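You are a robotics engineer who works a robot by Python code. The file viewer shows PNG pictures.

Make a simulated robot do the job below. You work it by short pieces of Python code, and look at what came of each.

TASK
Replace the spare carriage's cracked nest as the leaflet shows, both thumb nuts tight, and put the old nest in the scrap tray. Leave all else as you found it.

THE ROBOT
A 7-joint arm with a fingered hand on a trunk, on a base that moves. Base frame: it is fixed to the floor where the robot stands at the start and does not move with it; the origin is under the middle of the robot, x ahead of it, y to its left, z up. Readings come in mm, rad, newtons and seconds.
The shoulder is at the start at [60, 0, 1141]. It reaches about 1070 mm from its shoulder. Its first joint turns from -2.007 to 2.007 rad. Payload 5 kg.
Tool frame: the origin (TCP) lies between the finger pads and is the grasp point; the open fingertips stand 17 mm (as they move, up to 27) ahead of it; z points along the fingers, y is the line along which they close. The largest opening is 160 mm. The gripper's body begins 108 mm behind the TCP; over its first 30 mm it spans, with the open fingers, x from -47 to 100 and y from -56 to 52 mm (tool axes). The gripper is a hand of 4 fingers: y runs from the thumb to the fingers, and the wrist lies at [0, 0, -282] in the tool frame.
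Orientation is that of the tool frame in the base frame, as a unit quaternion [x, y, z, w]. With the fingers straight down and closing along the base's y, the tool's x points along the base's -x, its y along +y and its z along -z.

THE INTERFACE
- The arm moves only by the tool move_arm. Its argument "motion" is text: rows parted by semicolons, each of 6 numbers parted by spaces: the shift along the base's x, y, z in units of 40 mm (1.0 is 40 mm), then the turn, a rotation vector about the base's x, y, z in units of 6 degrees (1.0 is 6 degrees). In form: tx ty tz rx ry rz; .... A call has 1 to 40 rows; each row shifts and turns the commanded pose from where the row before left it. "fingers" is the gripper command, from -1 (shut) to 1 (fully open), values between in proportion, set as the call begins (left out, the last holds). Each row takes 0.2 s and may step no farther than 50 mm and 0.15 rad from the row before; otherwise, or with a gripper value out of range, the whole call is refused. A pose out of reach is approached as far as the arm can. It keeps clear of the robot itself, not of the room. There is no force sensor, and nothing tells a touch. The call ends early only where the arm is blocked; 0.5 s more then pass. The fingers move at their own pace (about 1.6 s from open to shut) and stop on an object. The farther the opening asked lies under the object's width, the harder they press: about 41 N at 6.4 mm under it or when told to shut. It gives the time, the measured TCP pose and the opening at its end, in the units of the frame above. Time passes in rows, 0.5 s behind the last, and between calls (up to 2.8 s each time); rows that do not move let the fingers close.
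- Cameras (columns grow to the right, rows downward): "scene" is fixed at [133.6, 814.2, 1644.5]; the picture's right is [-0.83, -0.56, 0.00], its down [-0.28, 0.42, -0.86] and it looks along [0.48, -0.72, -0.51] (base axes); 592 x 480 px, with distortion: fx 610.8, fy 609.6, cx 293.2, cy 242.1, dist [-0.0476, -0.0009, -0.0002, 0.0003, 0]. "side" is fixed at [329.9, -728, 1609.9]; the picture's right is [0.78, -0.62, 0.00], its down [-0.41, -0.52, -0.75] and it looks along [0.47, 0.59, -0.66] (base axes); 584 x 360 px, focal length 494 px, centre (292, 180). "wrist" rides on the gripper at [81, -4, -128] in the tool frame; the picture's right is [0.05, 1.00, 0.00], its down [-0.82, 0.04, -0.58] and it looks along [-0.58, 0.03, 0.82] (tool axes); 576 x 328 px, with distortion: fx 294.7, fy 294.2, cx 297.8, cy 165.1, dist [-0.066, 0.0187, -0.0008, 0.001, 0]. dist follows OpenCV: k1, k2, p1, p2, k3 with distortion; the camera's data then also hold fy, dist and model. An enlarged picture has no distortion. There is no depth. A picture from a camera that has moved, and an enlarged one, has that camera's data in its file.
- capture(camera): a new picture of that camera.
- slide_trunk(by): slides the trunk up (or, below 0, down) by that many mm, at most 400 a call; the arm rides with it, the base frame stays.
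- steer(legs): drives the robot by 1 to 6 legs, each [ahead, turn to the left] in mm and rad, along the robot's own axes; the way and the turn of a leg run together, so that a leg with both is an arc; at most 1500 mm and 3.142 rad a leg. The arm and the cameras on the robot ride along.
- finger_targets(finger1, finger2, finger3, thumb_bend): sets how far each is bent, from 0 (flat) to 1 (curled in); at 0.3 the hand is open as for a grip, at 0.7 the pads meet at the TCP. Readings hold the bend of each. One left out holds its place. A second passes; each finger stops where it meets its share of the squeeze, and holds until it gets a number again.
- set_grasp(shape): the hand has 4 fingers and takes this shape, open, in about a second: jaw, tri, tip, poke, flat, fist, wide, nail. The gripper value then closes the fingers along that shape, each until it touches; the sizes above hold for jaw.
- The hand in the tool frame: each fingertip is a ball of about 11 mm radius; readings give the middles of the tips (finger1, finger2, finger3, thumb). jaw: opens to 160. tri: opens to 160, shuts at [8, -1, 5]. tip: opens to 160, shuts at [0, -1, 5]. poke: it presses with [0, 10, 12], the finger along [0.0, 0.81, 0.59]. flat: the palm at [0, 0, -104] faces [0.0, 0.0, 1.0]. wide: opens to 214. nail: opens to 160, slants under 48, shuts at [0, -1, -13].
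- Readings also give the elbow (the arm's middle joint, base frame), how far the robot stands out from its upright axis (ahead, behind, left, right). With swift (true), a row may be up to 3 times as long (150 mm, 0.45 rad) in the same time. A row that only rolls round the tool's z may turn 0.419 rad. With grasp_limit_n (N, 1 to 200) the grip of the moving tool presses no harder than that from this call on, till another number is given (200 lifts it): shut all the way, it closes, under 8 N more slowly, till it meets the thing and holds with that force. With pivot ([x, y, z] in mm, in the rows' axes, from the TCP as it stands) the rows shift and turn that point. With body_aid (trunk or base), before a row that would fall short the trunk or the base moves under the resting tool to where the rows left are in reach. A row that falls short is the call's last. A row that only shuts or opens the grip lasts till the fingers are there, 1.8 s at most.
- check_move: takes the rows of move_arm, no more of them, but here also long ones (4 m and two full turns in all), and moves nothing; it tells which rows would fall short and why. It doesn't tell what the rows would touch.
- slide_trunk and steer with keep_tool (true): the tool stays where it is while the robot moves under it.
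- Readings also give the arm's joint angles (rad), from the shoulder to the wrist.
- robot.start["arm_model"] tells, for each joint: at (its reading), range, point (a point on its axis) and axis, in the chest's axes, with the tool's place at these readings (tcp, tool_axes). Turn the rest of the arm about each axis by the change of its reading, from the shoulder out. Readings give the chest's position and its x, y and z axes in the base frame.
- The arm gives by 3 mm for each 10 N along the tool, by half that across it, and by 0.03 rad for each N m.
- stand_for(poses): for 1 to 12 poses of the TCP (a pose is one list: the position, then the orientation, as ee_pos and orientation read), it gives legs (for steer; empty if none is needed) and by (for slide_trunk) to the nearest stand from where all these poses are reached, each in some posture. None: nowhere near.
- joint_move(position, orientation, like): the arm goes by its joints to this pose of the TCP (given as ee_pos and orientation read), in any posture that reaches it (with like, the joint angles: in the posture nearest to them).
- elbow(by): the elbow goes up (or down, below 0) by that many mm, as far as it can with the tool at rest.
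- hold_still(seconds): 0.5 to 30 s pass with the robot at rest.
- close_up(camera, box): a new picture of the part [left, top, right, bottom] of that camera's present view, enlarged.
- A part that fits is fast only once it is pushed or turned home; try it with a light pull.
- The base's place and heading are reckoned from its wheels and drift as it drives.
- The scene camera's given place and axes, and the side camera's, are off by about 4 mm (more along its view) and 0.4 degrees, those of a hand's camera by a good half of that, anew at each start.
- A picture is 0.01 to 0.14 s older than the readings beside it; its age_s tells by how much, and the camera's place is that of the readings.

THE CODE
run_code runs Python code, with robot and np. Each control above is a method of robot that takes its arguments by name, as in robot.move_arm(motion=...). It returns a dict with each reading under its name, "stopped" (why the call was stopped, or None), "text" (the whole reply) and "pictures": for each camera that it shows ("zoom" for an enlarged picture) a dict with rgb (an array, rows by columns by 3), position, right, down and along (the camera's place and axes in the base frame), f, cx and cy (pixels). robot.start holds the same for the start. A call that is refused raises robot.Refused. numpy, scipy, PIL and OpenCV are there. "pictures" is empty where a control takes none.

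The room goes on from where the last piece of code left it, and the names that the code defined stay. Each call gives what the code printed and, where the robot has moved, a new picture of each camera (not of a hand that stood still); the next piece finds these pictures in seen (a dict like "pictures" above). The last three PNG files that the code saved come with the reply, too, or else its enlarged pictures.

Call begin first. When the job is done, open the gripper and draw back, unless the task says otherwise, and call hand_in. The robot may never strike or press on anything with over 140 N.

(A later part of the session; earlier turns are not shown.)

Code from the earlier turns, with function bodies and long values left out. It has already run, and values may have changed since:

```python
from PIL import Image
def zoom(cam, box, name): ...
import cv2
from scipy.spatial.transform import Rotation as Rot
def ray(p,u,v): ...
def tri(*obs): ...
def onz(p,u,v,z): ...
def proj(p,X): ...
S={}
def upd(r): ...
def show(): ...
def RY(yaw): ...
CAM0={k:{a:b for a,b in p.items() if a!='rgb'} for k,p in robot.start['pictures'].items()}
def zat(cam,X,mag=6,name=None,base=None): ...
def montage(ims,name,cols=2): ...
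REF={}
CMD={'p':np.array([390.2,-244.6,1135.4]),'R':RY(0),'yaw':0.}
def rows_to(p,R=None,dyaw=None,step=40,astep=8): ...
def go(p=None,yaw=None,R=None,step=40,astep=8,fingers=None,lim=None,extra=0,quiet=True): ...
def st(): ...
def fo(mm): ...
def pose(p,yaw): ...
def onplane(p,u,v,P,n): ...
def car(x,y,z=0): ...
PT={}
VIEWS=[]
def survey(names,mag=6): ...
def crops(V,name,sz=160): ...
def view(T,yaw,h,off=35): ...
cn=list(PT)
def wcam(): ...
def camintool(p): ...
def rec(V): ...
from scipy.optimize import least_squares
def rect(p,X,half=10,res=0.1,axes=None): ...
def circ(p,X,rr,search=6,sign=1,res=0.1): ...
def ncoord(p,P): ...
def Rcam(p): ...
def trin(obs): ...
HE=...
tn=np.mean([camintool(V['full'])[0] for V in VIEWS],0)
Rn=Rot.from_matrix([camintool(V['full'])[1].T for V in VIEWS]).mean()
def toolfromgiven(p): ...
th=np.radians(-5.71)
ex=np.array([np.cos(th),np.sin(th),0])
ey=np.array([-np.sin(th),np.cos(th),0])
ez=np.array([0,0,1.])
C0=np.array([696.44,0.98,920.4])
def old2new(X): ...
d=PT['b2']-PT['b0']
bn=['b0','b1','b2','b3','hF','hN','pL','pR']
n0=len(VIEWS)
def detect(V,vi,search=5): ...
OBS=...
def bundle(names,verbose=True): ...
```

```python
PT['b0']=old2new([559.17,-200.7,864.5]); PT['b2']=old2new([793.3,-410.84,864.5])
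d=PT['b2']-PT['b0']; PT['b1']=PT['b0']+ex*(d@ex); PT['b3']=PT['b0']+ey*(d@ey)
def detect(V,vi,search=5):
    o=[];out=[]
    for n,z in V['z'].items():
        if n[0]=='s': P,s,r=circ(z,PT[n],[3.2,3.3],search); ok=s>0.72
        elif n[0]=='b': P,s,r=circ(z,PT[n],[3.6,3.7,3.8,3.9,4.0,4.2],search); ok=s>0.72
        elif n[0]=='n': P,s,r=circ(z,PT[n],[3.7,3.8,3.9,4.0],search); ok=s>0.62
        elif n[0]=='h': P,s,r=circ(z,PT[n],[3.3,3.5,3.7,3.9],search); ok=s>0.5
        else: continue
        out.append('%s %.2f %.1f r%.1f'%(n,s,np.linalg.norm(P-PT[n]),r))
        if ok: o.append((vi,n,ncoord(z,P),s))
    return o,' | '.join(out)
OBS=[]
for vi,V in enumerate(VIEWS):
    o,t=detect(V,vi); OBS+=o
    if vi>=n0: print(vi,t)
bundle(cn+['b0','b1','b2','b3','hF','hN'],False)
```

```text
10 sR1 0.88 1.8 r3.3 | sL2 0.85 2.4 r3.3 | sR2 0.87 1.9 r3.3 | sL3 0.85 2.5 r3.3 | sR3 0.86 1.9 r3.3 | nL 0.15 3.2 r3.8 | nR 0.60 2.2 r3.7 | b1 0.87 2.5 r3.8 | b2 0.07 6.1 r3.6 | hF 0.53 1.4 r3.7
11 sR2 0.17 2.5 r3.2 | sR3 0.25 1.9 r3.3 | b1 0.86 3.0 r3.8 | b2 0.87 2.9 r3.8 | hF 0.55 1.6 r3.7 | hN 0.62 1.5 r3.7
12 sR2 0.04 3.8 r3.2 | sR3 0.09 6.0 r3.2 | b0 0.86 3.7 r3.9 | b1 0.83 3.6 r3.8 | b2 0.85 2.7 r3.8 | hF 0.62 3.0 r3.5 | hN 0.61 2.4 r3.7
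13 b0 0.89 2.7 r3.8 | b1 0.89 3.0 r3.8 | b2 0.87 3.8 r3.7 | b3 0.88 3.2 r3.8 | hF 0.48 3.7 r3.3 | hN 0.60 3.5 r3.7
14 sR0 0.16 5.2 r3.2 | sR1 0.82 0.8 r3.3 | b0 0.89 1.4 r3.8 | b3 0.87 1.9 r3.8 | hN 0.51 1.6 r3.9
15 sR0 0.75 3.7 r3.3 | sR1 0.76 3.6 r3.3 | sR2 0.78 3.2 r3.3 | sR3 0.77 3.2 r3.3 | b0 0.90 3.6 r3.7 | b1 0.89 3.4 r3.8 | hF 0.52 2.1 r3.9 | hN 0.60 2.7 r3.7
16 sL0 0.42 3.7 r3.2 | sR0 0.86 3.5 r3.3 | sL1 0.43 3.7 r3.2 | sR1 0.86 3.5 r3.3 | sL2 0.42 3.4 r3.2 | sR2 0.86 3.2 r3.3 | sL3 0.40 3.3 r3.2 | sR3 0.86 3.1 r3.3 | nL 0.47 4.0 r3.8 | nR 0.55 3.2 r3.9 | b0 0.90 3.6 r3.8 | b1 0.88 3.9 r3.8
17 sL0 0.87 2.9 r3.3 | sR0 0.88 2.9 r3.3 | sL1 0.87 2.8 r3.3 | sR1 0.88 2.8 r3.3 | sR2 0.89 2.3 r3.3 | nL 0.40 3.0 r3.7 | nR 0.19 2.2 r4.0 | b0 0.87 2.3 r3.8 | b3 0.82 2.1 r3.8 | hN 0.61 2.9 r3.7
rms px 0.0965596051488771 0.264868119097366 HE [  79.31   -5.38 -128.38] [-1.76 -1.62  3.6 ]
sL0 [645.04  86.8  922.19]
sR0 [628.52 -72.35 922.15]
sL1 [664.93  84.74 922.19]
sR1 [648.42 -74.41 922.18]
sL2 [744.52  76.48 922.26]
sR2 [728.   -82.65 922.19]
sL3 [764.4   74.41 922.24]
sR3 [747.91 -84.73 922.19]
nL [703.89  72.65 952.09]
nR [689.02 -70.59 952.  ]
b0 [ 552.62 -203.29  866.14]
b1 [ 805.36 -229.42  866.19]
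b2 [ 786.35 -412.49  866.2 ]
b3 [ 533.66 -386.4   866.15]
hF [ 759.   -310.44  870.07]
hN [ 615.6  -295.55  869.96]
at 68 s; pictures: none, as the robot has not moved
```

```python
C0=np.mean([PT[n] for n in cn if n[0]=='s'],0); C0[2]=922.05
d=(PT['sL3']-PT['sL0'])+(PT['sR3']-PT['sR0']); th=np.arctan2(d[1],d[0]); TH=np.degrees(th)
ex=np.array([np.cos(th),np.sin(th),0]); ey=np.array([-np.sin(th),np.cos(th),0])
def car(x,y,z=0): return C0+ex*x+ey*y+ez*z
def loc(X): X=np.array(X)-C0; return np.stack([X@ex,X@ey,X@ez],-1)
print(C0,TH)
for n in PT: print(n,loc(PT[n]))
def setpose(p,P,R):
    q=dict(p); M=R.as_matrix(); q['position']=np.array(P); q['right']=M[:,0];q['down']=M[:,1];q['along']=M[:,2]; return q
def pnp(P0,R0_,obs,prior=(3.,0.01),w=1700):
    X=np.array([o[0] for o in obs]);xy=np.array([o[1] for o in obs])
    def f(x):
        R=Rot.from_rotvec(x[3:]/1000)*R0_; c=R.inv().apply(X-P0-x[:3])
        return np.concatenate([((c[:,:2]/c[:,2:]-xy)*w/0.15).ravel(),x[:3]/prior[0],x[3:]/1000/prior[1]])
    s=least_squares(f,np.zeros(6),method='lm')
    return P0+s.x[:3],Rot.from_rotvec(s.x[3:]/1000)*R0_,np.sqrt((s.fun[:-6]**2).mean())*0.15
go([600,-60,1100],yaw=-96)
FIX={}
for cam in ['scene','side']:
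    obs=[]
    for n in PT:
        if n[0] not in 'sb': continue
        X0=PT[n]+[7,2,-2.5]
        z=zat(cam,X0,8)
        P,s,r=circ(z,X0,[3.3] if n[0]=='s' else [3.8],9)
        print(cam,n,'%.2f'%s,P-X0)
        if s>0.6: obs.append((PT[n],ncoord(z,P)))
    P,R,e=pnp(CAM0[cam]['position'],Rcam(CAM0[cam]),obs,prior=(10,0.02),w=3600); print(cam,P,e,len(obs)); FIX[cam]=(P,R)
```

```text
[696.47   1.04 922.05] -5.923609371980428
sL0 [-60.01  80.     0.14]
sR0 [-60.01 -80.01   0.1 ]
sL1 [-40.    80.     0.14]
sR1 [-40.   -80.01   0.13]
sL2 [40.01 80.    0.21]
sR2 [ 40.   -79.99   0.14]
sL3 [60.   79.99  0.19]
sR3 [ 60.02 -80.     0.14]
nL [-0.01 72.   30.04]
nR [ -0.01 -72.01  29.95]
b0 [-121.99 -218.08  -55.91]
b2 [ 132.07 -402.04  -55.85]
b1 [ 132.1  -217.99  -55.86]
b3 [-121.95 -402.17  -55.9 ]
hF [  94.34 -303.36  -51.98]
hN [ -49.83 -303.35  -52.09]
pL [ -98.93 -269.82  -51.55]
pR [ -98.89 -349.75  -51.55]
scene sL0 0.83 [ 3.63 -1.17  0.  ]
scene sR0 0.80 [ 3.37 -1.09  0.  ]
scene sL1 0.82 [ 3.85 -1.29  0.  ]
scene sR1 0.80 [ 3.58 -1.23  0.  ]
scene sL2 0.80 [ 4.28 -1.51  0.  ]
scene sR2 0.79 [ 3.97 -1.5   0.  ]
scene sL3 0.80 [ 4.56 -1.65  0.  ]
scene sR3 0.78 [ 4.06 -1.56  0.  ]
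scene b0 0.89 [ 3.09 -0.01  0.  ]
scene b2 0.81 [ 3.75 -0.68  0.  ]
scene b1 0.84 [ 4.21 -1.3   0.  ]
scene b3 0.86 [2.8  0.66 0.  ]
scene [ 128.07  813.83 1644.76] 0.10608099047219292 12
side sL0 0.84 [-2.94 -1.78  0.  ]
side sR0 0.86 [-3.68 -1.73  0.  ]
side sL1 0.83 [-3.02 -2.02  0.  ]
side sR1 0.86 [-3.78 -1.95  0.  ]
side sL2 0.82 [-3.43 -3.01  0.  ]
side sR2 0.85 [-4.13 -2.76  0.  ]
side sL3 0.83 [-3.49 -3.16  0.  ]
side sR3 0.85 [-4.24 -2.92  0.  ]
side b0 0.92 [-4.56 -1.04  0.  ]
side b2 0.90 [-6.54 -2.84  0.  ]
side b1 0.90 [-5.66 -3.25  0.  ]
side b3 0.01 [6.97 7.48 0.  ]
side [ 325.28 -729.13 1611.53] 0.057556625900589437 11
at 71 s; pictures: scene, wrist, side, 299_zoom.png, 300_zoom.png, 301_zoom.png
```

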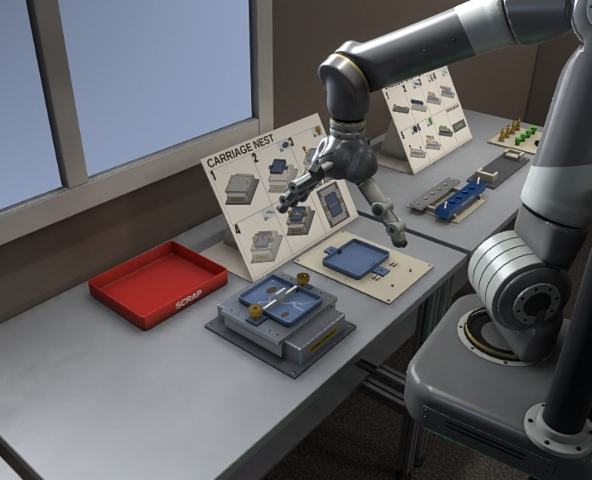

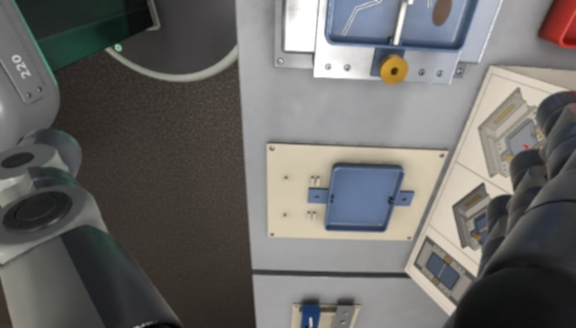

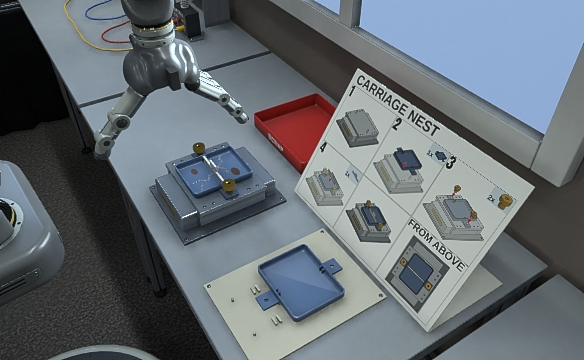

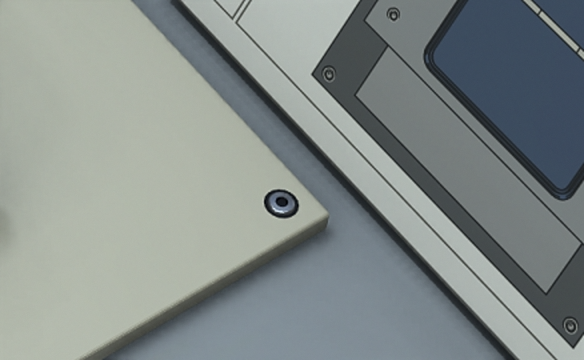

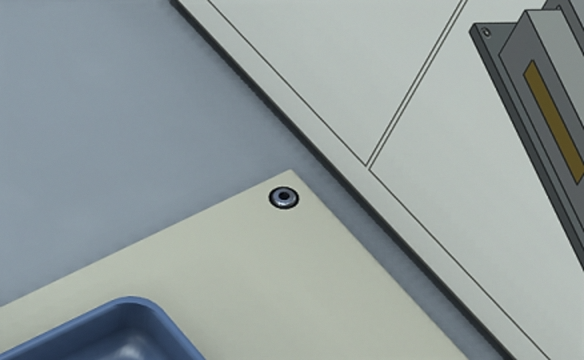

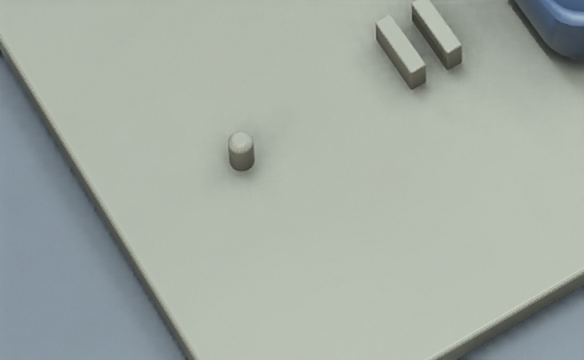

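```python
for cam in FIX: CAM0[cam]=setpose(CAM0[cam],*FIX[cam])
def fz(cam,X,mag=8,name=None):
    z=zat(cam,X,mag,name); return setpose(z,*FIX[cam])
for k in list(REF): REF[k]=setpose(REF[k],*FIX[k[1]])
def truecam(V,p): 
    P,R=V['true']; return setpose(p,P+R.apply(HE['t']),R*HE['R'])
def ortho(p,c,half,res=0.15,grid=5,axes=None):
    # c in carriage coords; picture: right = +x', up = +y'
    im=rect(p,car(*c),half,res,axes=(ex,-ey)).copy()
    n=im.shape[0]
    for k in range(int(np.ceil((c[0]-half)/grid)),int(np.floor((c[0]+half)/grid))+1):
        u=int(round((k*grid-c[0]+half)/res)); cv2.line(im,(u,0),(u,8),(255,0,0),1); 
        if k%2==0: cv2.putText(im,str(k*grid),(u-10,20),0,0.35,(255,0,0),1)
    for k in range(int(np.ceil((c[1]-half)/grid)),int(np.floor((c[1]+half)/grid))+1):
        v=int(round((c[1]+half-k*grid)/res)); cv2.line(im,(0,v),(8,v),(255,0,0),1)
        if k%2==0: cv2.putText(im,str(k*grid),(10,v+4),0,0.35,(255,0,0),1)
    return im
def up(p,k=2):
    q=dict(p); q['rgb']=cv2.resize(p['rgb'],None,fx=k,fy=k,interpolation=cv2.INTER_CUBIC); q['f']=p['f']*k; q['cx']=(p['cx']+0.5)*k-0.5;q['cy']=(p['cy']+0.5)*k-0.5; return q
A=up(fz('scene',car(0,-25,15),12),1.5);B=up(fz('side',car(0,25,15),12),1.5)
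A2=up(fz('scene',car(-70,-310,-52),10),1.5);B2=up(fz('side',car(-70,-310,-52),7),1.5)
Image.fromarray(A['rgb']).save('a.png');Image.fromarray(B['rgb']).save('b.png');montage([A2,B2],'c.png',1)
print(A['f'],B['f'])
```

```text
10983.3 8895.75
at 71 s; pictures: a.png, b.png, c.png
```

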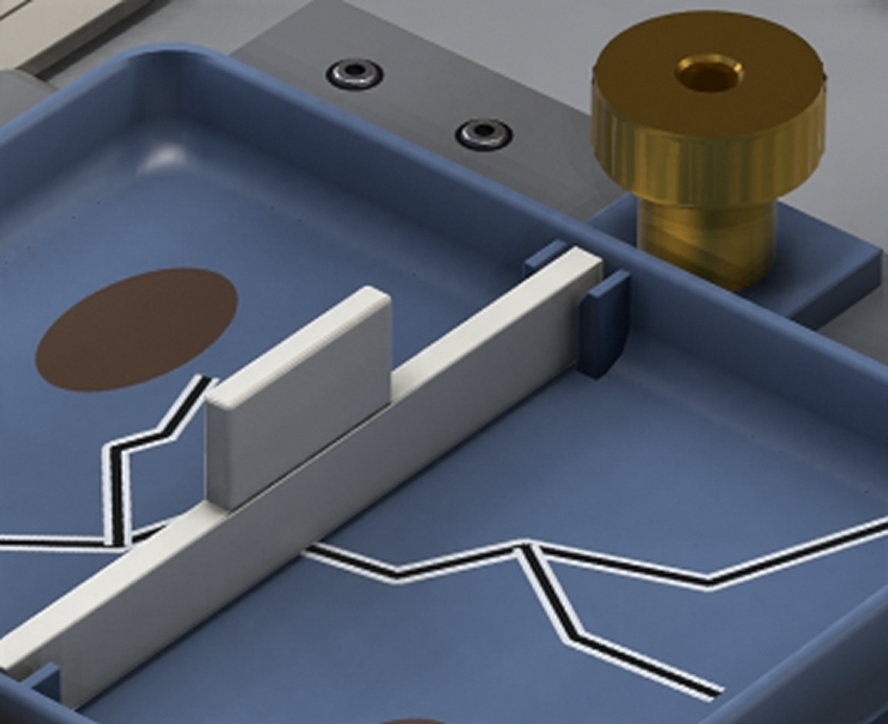

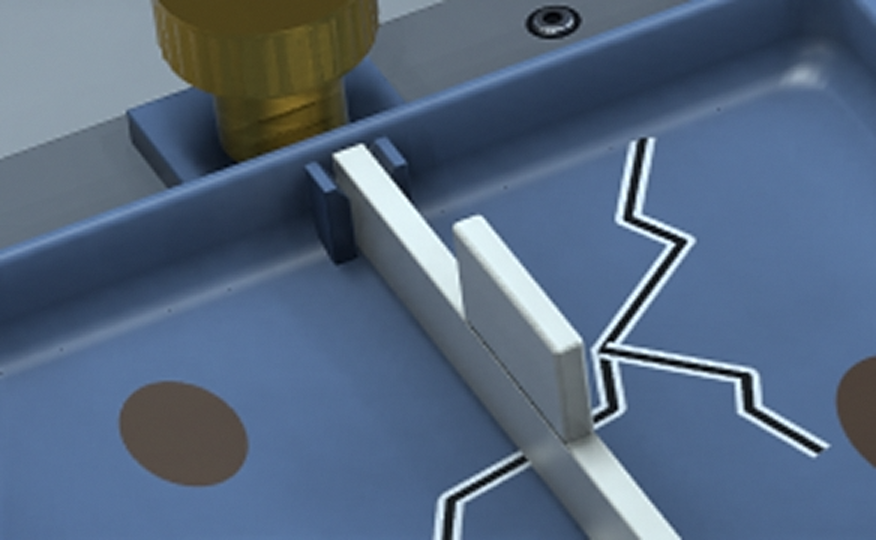

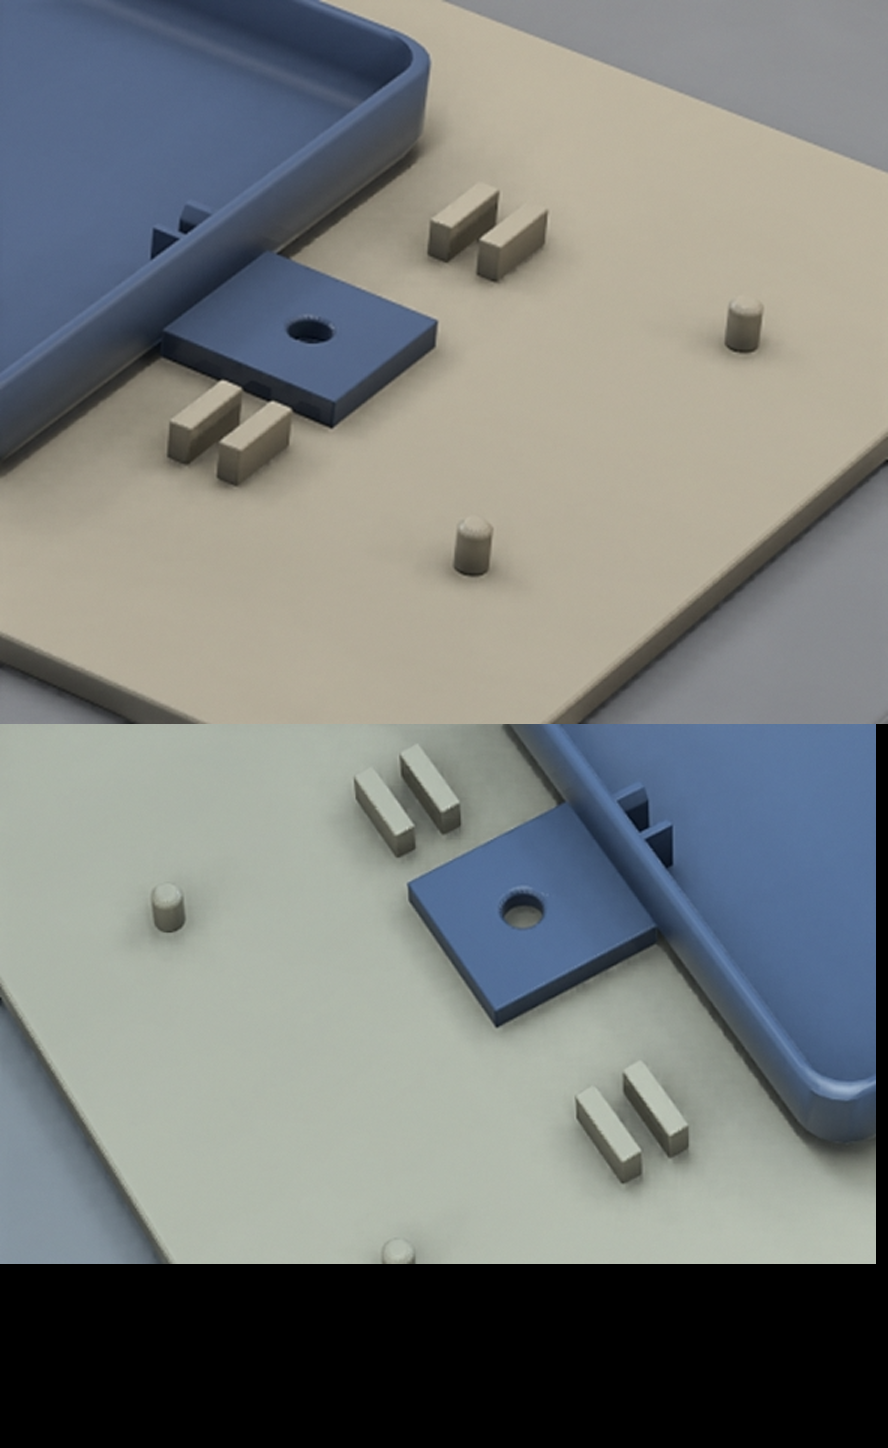

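```python
def lz(p,u,v,z): return loc(onz(p,u,v,C0[2]+z))
def lx(p,u,v,x): return loc(onplane(p,u,v,car(x,0),ex))
def ly(p,u,v,y): return loc(onplane(p,u,v,car(0,y),ey))
print('tab top near corner L', loc(tri((A,229,406),(B,455,226))[0]), 'tab R', loc(tri((A,390,293),(B,560,352))[0]), loc(tri((A,368,286),(B,582,344))[0]))
print('tab base', loc(tri((A,231,510),(B,466,322))[0]),loc(tri((A,391,401),(B,567,442))[0]))
for uv in [(602,259),(391,401),(391,293),(229,510),(229,406),(575,360),(300,555)]: print('face',uv,lx(A,*uv,-2))
for uv in [(335,154),(466,322),(357,248),(528,457)]: print('faceB',uv,lx(B,*uv,-2))
print('rib A',[lz(A,*uv,14) for uv in [(588,294),(598,296),(630,272),(526,262),(560,240),(566,242)]])
print('rib B',[lz(B,*uv,14) for uv in [(305,165),(314,162),(326,192),(335,189),(375,140),(386,137),(407,166),(397,169)]])
print('nut', ly(A,592,80,-72),ly(A,827,80,-72), lz(A,712,136,30),lz(A,708,11,30))
o=np.array(A['position']); dirv=car(0,-72)-o; dirv[2]=0; dirv/=np.linalg.norm(dirv)
for r,uv in [(13,(710,136)),(13,(708,205)),(8,(706,295))]: print('nut edge',loc(onplane(A,*uv,car(0,-72)-dirv*r,dirv)))
print('widths',(827-592)*np.linalg.norm(car(0,-72,30)-o)/A['f'],(776-638)*np.linalg.norm(car(0,-72,15)-o)/A['f'],(745-675)*np.linalg.norm(car(0,-72,30)-o)/A['f'])
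print('pegL base',lz(A2,472,565,-56),'top',ly(A2,474,521,-270),'pegR',lz(A2,742,342,-56), lz(B2,169,918,-56) if False else lz(B2,169,918-724,-56), 'dia',36*np.linalg.norm(car(-100,-270,-56)-o)/A2['f'])
print('slot bottoms',[lz(B2,u,v-724,-56) for u,v in [(398,857),(415,849),(445,832),(461,824),(624,1183),(641,1174),(672,1156),(689,1147)]])
print('slot top',loc(tri((A2,218,446),(B2,371,767-724))[0]),loc(tri((A2,237,452),(B2,355,776-724))[0]),loc(tri((A2,292,406),(B2,397,838-724))[0]))
print('ear',[lz(B2,u,v-724,-52) for u,v in [(408,884),(496,1010),(655,927),(563,803)]])
```

```text
tab top near corner L [-1.57 13.29 30.47] tab R [ -1.25 -14.28  30.6 ] [  1.68 -14.01  30.35]
tab base [-1.72 13.05 16.32] [ -1.68 -13.77  16.63]
face (602, 259) [ -2.   -50.54  16.45]
face (391, 401) [ -2.   -13.52  16.81]
face (391, 293) [ -2.   -13.55  31.34]
face (229, 510) [-2.   13.91 17.08]
face (229, 406) [-2.   13.73 30.86]
face (575, 360) [ -2.   -45.85   5.03]
face (300, 555) [-2.    2.09  4.45]
faceB (335, 154) [-2.   49.22 17.26]
faceB (466, 322) [-2.   12.7  16.49]
faceB (357, 248) [-2.   46.27  4.64]
faceB (528, 457) [-2.   -1.74  5.9 ]
rib A [array([ -2.97, -46.89,  14.  ]), array([ -4.09, -47.31,  14.  ]), array([ -3.84, -53.34,  14.  ]), array([  6.48, -47.28,  14.  ]), array([  6.33, -53.18,  14.  ]), array([  5.55, -53.31,  14.  ])]
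rib B [array([-4.57, 53.14, 14.  ]), array([-3.4 , 53.09, 14.  ]), array([-4.62, 46.99, 14.  ]), array([-3.45, 46.95, 14.  ]), array([ 4.69, 53.09, 14.  ]), array([ 6.08, 52.92, 14.  ]), array([ 5.83, 46.4 , 14.  ]), array([ 4.55, 46.51, 14.  ])]
nut [ 17.12 -72.    21.71] [-17.07 -72.    36.3 ] [ -8.41 -62.17  30.  ] [  8.12 -81.99  30.  ]
nut edge [ -8.28 -61.97  30.04]
nut edge [ -8.2  -61.91  20.63]
nut edge [ -5.05 -65.79   4.79]
widths 26.86655330006654 15.8817038167664 8.002803110658117
pegL base [-100.1 -270.2  -56. ] top [ -99.76 -270.    -48.05] pegR [ -99.89 -350.33  -56.  ] [ -99.97 -269.93  -56.  ] dia 5.505091592931007
slot bottoms [array([ -60.97, -279.81,  -56.  ]), array([ -57.69, -279.93,  -56.  ]), array([ -51.59, -279.62,  -56.  ]), array([ -48.42, -279.64,  -56.  ]), array([ -60.92, -354.99,  -56.  ]), array([ -57.72, -355.04,  -56.  ]), array([ -51.7 , -354.89,  -56.  ]), array([ -48.47, -354.94,  -56.  ])]
slot top [ -57.7 -264.9  -50. ] [ -60.97 -265.17  -49.85] [ -61.11 -280.57  -49.32]
ear [array([ -63.47, -288.13,  -52.  ]), array([ -63.33, -317.81,  -52.  ]), array([ -32.43, -317.95,  -52.  ]), array([ -32.68, -287.83,  -52.  ])]
at 71 s; pictures: none, as the robot has not moved
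```

```python
def draw(p,lines,col=(255,0,0),im=None):
    im=p['rgb'].copy() if im is None else im
    for L in lines:
        uv=proj(p,np.array(L)); cv2.polylines(im,[np.round(uv*16).astype(np.int32)],False,col,1,cv2.LINE_AA,4)
    return im
def rrect(a,b,r,z):
    P=[]
    for k,(sx,sy) in enumerate([(1,1),(-1,1),(-1,-1),(1,-1)]):
        for t in np.linspace(k*90,k*90+90,7): P.append([sx*(a-r)+r*np.cos(np.radians(t)),sy*(b-r)+r*np.sin(np.radians(t)),z])
    return np.array(P+[P[0]])
def cir(x,y,z,r): return np.array([[x+r*np.cos(t),y+r*np.sin(t),z] for t in np.linspace(0,2*np.pi,49)])
def W(P): P=np.atleast_2d(P); return C0+P[:,:1]*ex+P[:,1:2]*ey+P[:,2:]*ez
A=up(fz('scene',car(0,0,10),6),1.7);B=up(fz('side',car(0,0,10),6),1.7)
L=[W(rrect(68,55,11,0)),W(rrect(68,55,11,16))]
Image.fromarray(draw(A,L)).save('a.png');Image.fromarray(draw(B,L)).save('b.png')
```

```text
at 71 s; pictures: a.png, b.png
```

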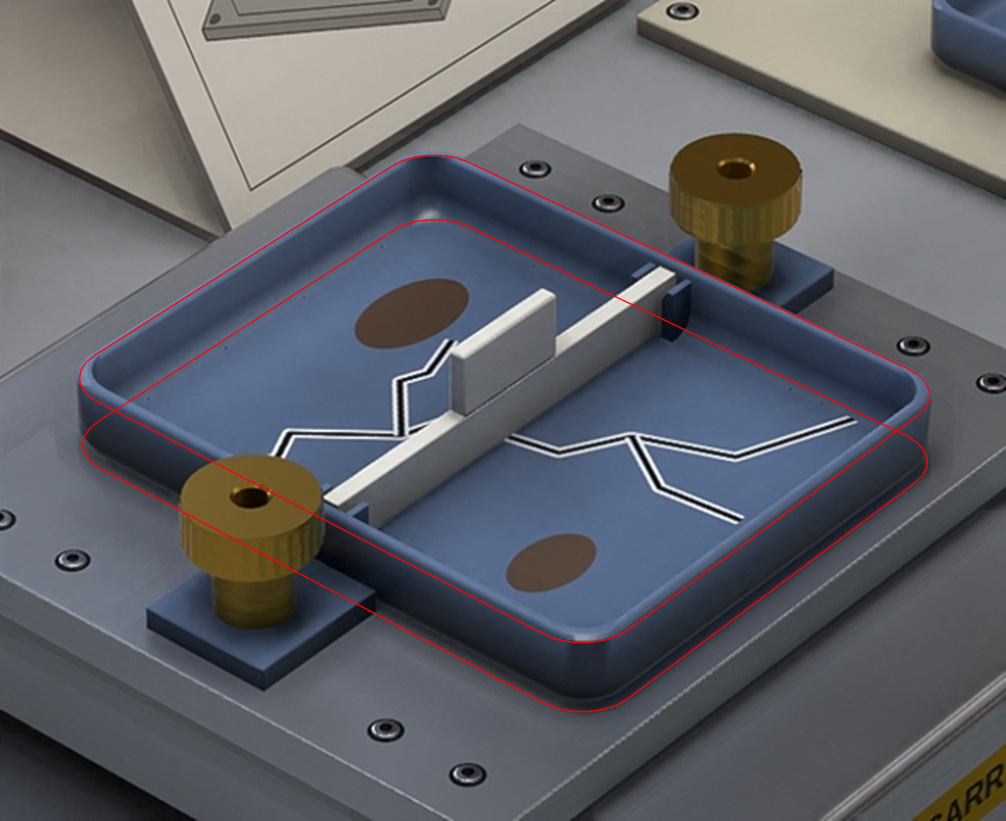

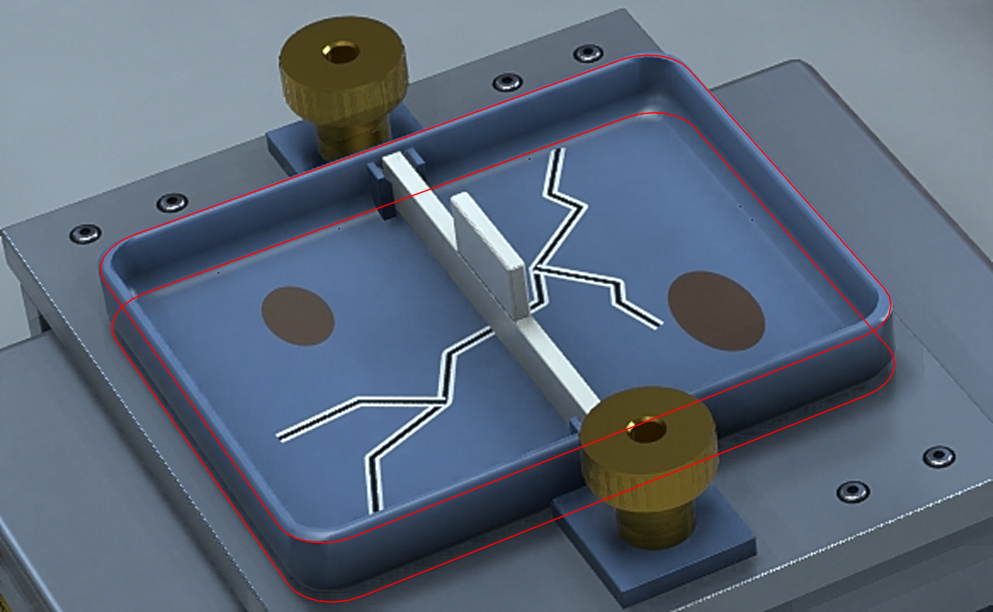

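```python
go([640,120,1080],yaw=-56)
upd(robot.set_grasp(shape='tip'))
go(fingers=fo(26),extra=8); show()
def tips(P=None,R=None):
    P=np.array(S['ee_pos']) if P is None else P; R=Rot.from_quat(S['orientation']) if R is None else R
    return P+R.apply(np.array(S['fingertips']))
def drawballs(z,T,r=11):
    im=z['rgb'].copy()
    for X in T:
        u,v=proj(z,X)[0]; rr=r*z['f']/((X-z['position'])@z['along']); cv2.circle(im,(int(u*16),int(v*16)),int(rr*16),(255,0,0),1,cv2.LINE_AA,4)
    return im
z=fz('scene',CMD['p']+[0,0,35],4); i1=drawballs(z,tips())
w=wcam(); zw=zat('wrist',CMD['p']+[0,0,0],2.5,base=w); i3=drawballs(zw,tips())
upd(robot.set_grasp(shape='jaw')); go(fingers=fo(136),extra=6); show()
z=fz('scene',CMD['p']+[0,0,35],2.6); i2=drawballs(z,tips())
montage([i1,i2,i3],'a.png')
```

```text
t 77.6 pos [ 638.7  121.8 1079.2] q [0.468, 0.884, 0.0, 0.001] open 25.6 tips [[30.0, 125.2, -14.8], [0.1, 22.8, 6.4], [-29.9, 125.5, -14.7], [0.1, -26.4, 3.1]] bend [0.01, 0.64, 0.01, 0.64] J [-0.932, -0.016, -0.616, 2.121, -0.347, 1.215, -0.606]
t 81.1 pos [ 638.7  121.8 1079.2] q [0.468, 0.884, 0.0, 0.001] open 134.5 tips [[29.8, 77.9, 7.4], [0.2, 77.6, 6.7], [-29.8, 78.1, 7.0], [0.5, -79.8, 3.8]] bend [0.36, 0.36, 0.36, 0.37] J [-0.932, -0.016, -0.616, 2.121, -0.347, 1.215, -0.606]
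at 81 s; pictures: scene, wrist, side, a.png
```

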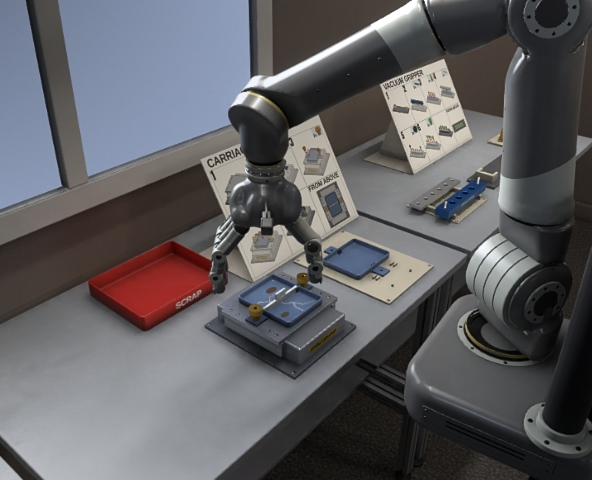

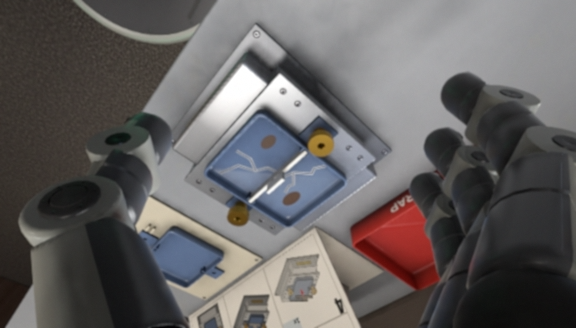

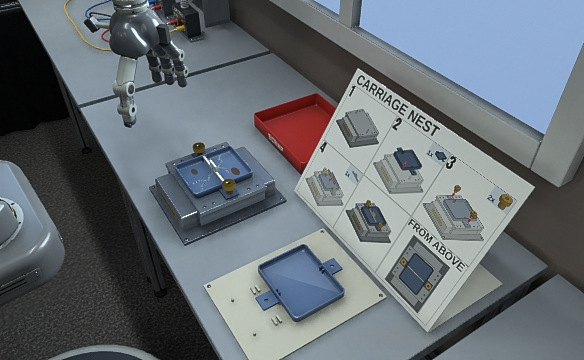

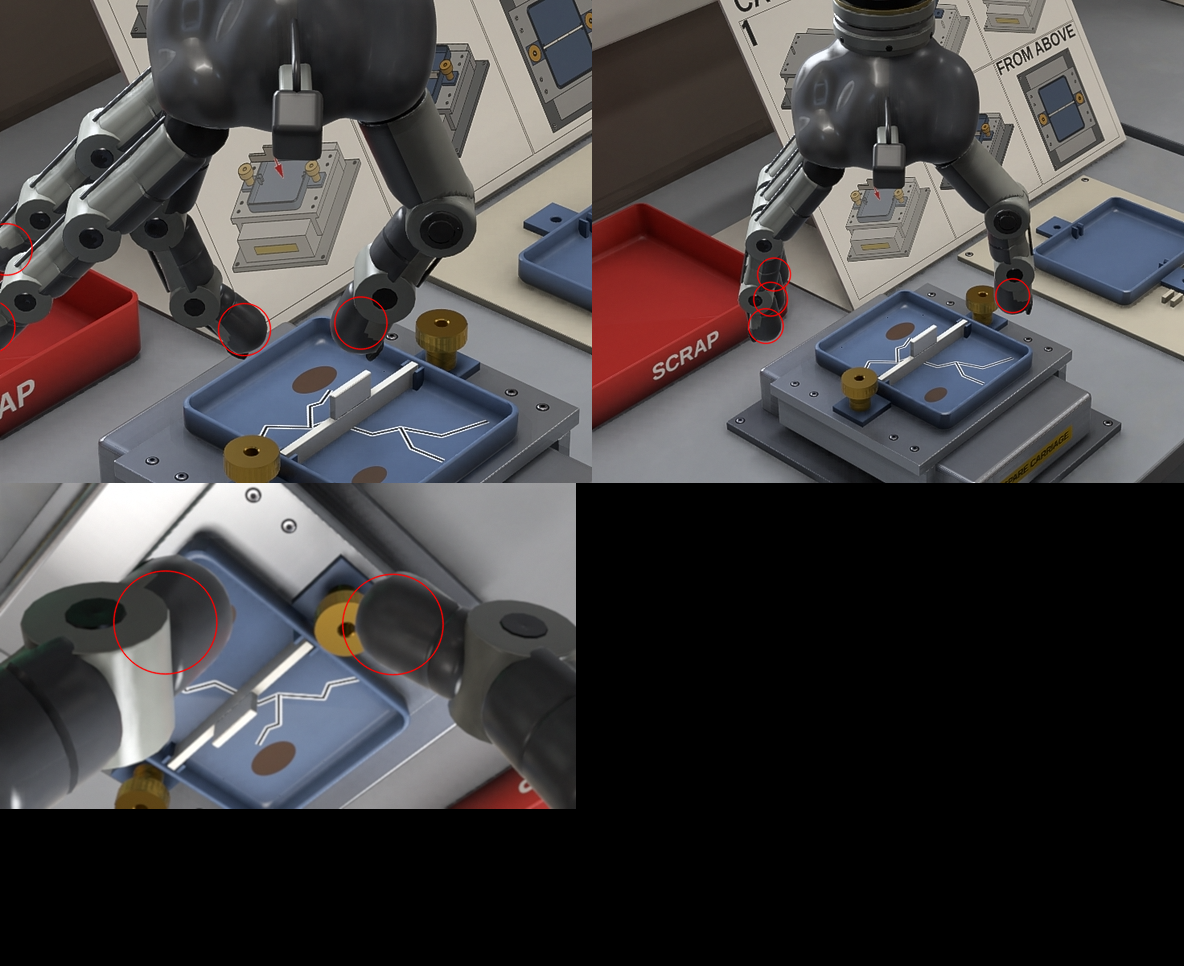

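```python
go([680,250,1080])
Rsave=CMD['R']
P=np.array([680,250,1080.]); v=P-CAM0['scene']['position']; v/=np.linalg.norm(v)
xt=-v; yt=np.cross([0,0,-1.],xt); yt/=np.linalg.norm(yt); zt=np.cross(xt,yt)
Rt=Rot.from_matrix(np.array([xt,yt,zt]).T); print(Rt.as_matrix(), np.degrees((Rt*Rsave.inv()).magnitude()))
go(R=Rt,extra=2,quiet=False)
def toolortho(z,P,R,half=45,res=0.15):
    im=rect(z,P+R.apply([0,0,-5]),half,res,axes=(-R.apply([0,1,0]),R.apply([0,0,1]))).copy()
    for k in range(-40,41,10):
        u=int((half-k)/res); cv2.line(im,(u,0),(u,im.shape[0]),(0,255,255),1) if k==0 else cv2.line(im,(u,0),(u,10),(255,0,0),1)
        v=int((half+k+5)/res); cv2.line(im,(0,v),(im.shape[1] if k in(0,20) else 10,v),(255,0,0),1); cv2.putText(im,str(k),(12,v-2),0,0.4,(255,0,0),1)
    for t in S['fingertips']:
        cv2.circle(im,(int((half-t[1])/res),int((half+t[2]+5)/res)),int(11/res),(0,255,0),1)
    return im
ims=[]
for sh,o in [('tip',40),('tip',25),('nail',40),('nail',25)]:
    if o==40: upd(robot.set_grasp(shape=sh))
    go(fingers=fo(o),extra=10); show()
    z=fz('scene',CMD['p'],6); ims.append(toolortho(z,np.array(S['ee_pos']),Rot.from_quat(S['orientation'])))
montage(ims,'a.png')
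```

```text
[[-0.57  0.71 -0.41]
 [ 0.58  0.7   0.42]
 [ 0.58  0.   -0.81]] 37.032492498107324
t 84.1 pos [ 678.7  252.4 1079.7] err [-1.3  2.4 -0.3] yaw -56.0 aerr [ 0.09 -0.02  0.1 ] open 134.5 J [-0.578, 0.435, -0.422, 1.716, 0.122, 1.773, -1.391] roll [5.411, -1.745] chest [205.5, 1.2, 1139.7]
t 89.6 pos [ 678.8  252.4 1079.6] q [0.368, 0.878, 0.118, -0.281] open 40.0 tips [[30.6, 125.4, -15.3], [0.8, 30.9, 6.1], [-30.2, 123.0, -13.2], [-0.2, -32.9, 4.1]] bend [0.01, 0.6, 0.02, 0.6] J [-0.578, 0.435, -0.422, 1.716, 0.122, 1.773, -1.391]
t 92.6 pos [ 678.8  252.4 1079.6] q [0.368, 0.878, 0.118, -0.281] open 25.2 tips [[30.7, 123.7, -14.9], [0.4, 22.2, 6.0], [-30.4, 124.7, -15.8], [0.7, -25.0, 3.7]] bend [0.02, 0.64, 0.02, 0.64] J [-0.578, 0.435, -0.422, 1.716, 0.122, 1.773, -1.391]
t 98.3 pos [ 678.8  252.4 1079.6] q [0.368, 0.878, 0.118, -0.281] open 39.3 tips [[29.7, 124.6, -15.1], [0.1, 29.6, -12.6], [-29.7, 121.4, -12.7], [0.2, -33.1, -13.3]] bend [0.01, 0.65, 0.02, 0.5] J [-0.578, 0.435, -0.422, 1.716, 0.122, 1.773, -1.391]
t 101.3 pos [ 678.8  252.4 1079.6] q [0.368, 0.878, 0.118, -0.281] open 23.9 tips [[29.9, 123.3, -12.9], [-0.8, 23.6, -11.7], [-30.5, 125.8, -15.0], [0.4, -25.1, -13.5]] bend [0.02, 0.69, 0.01, 0.54] J [-0.578, 0.435, -0.422, 1.716, 0.122, 1.773, -1.391]
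at 101 s; pictures: scene, wrist, side, a.png
```

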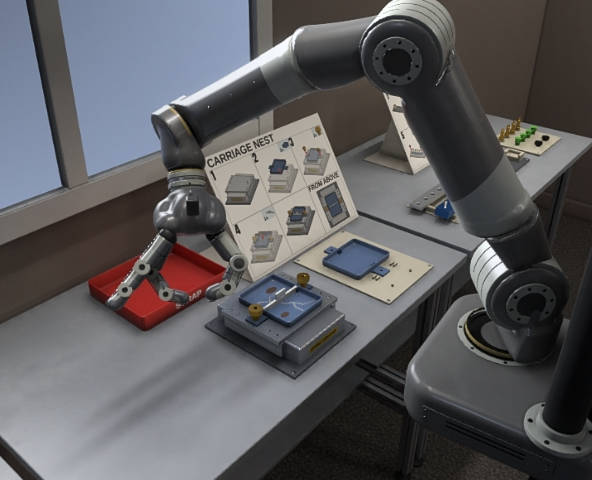

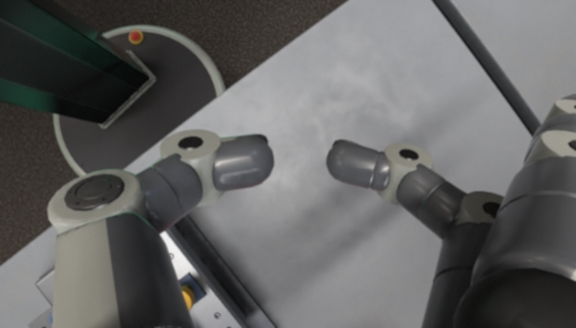

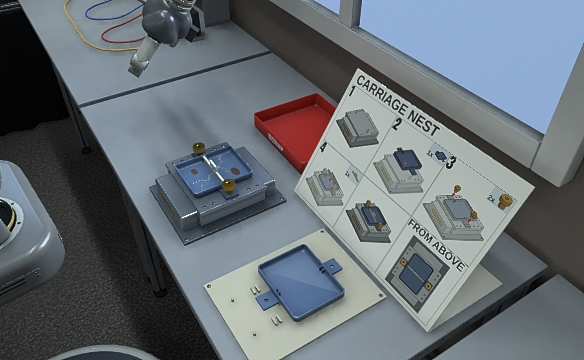

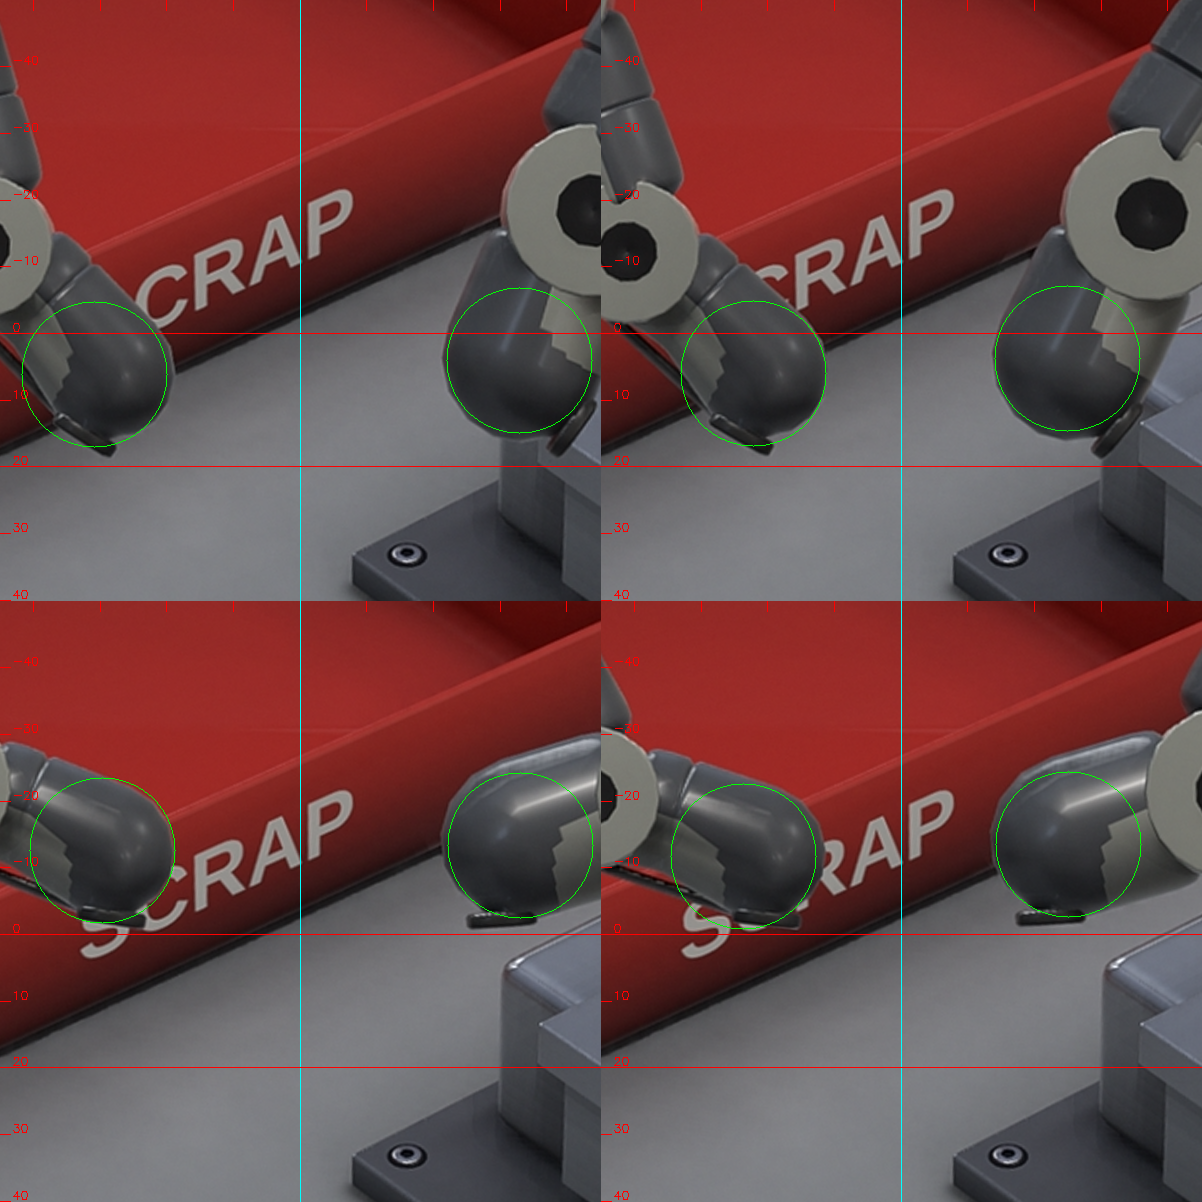

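```python
def toolortho2(z,P,R,yc,half=35,res=0.12):
    im=rect(z,P+R.apply([0,yc,-5]),half,res,axes=(-R.apply([0,1,0]),R.apply([0,0,1]))).copy()
    for k in range(-40,41,5):
        u=int((half-k)/res); cv2.line(im,(u,0),(u,10),(255,0,0),1); cv2.putText(im,str(k+yc),(u-8,22),0,0.35,(255,0,0),1)
        v=int((half+k+5)/res); cv2.line(im,(0,v),(im.shape[1] if k in(0,20) else 10,v),(255,0,0),1); cv2.putText(im,str(k),(12,v-2),0,0.4,(255,0,0),1)
    for t in [S['fingertips'][1],S['fingertips'][3]]:
        cv2.circle(im,(int((half-t[1]+yc)/res),int((half+t[2]+5)/res)),int(11/res),(0,255,0),1)
    return im
ims=[]
for sh,o in [('tip',136),('tip',4),('nail',4)]:
    upd(robot.set_grasp(shape=sh))
    go(fingers=fo(o),extra=10); show()
    for yc in ([80,-80] if o>100 else [0]):
        z=fz('scene',CMD['p']+CMD['R'].apply([0,yc,0]),8); ims.append(toolortho2(z,np.array(S['ee_pos']),Rot.from_quat(S['orientation']),yc))
montage(ims,'a.png')
```

```text
t 105.2 pos [ 678.8  252.4 1079.6] q [0.368, 0.878, 0.118, -0.281] open 134.5 tips [[30.2, 123.4, -14.9], [0.4, 79.3, 6.3], [-30.3, 122.0, -12.3], [0.7, -80.1, 3.7]] bend [0.02, 0.36, 0.03, 0.37] J [-0.578, 0.435, -0.422, 1.716, 0.122, 1.773, -1.391]
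t 113.3 pos [ 678.8  252.4 1079.6] q [0.368, 0.878, 0.118, -0.281] open 4.2 tips [[30.6, 125.1, -15.3], [0.4, 12.6, 6.2], [-30.0, 125.2, -15.0], [-0.2, -14.5, 4.2]] bend [0.01, 0.69, 0.02, 0.69] J [-0.578, 0.435, -0.422, 1.716, 0.122, 1.773, -1.391]
t 121.7 pos [ 678.8  252.4 1079.6] q [0.368, 0.878, 0.119, -0.281] open 4.2 tips [[30.0, 123.7, -13.9], [-0.2, 12.2, -11.4], [-29.1, 124.1, -14.4], [0.1, -15.1, -13.2]] bend [0.01, 0.74, 0.02, 0.86] J [-0.578, 0.435, -0.422, 1.716, 0.122, 1.773, -1.391]
at 122 s; pictures: scene, wrist, side, a.png
```

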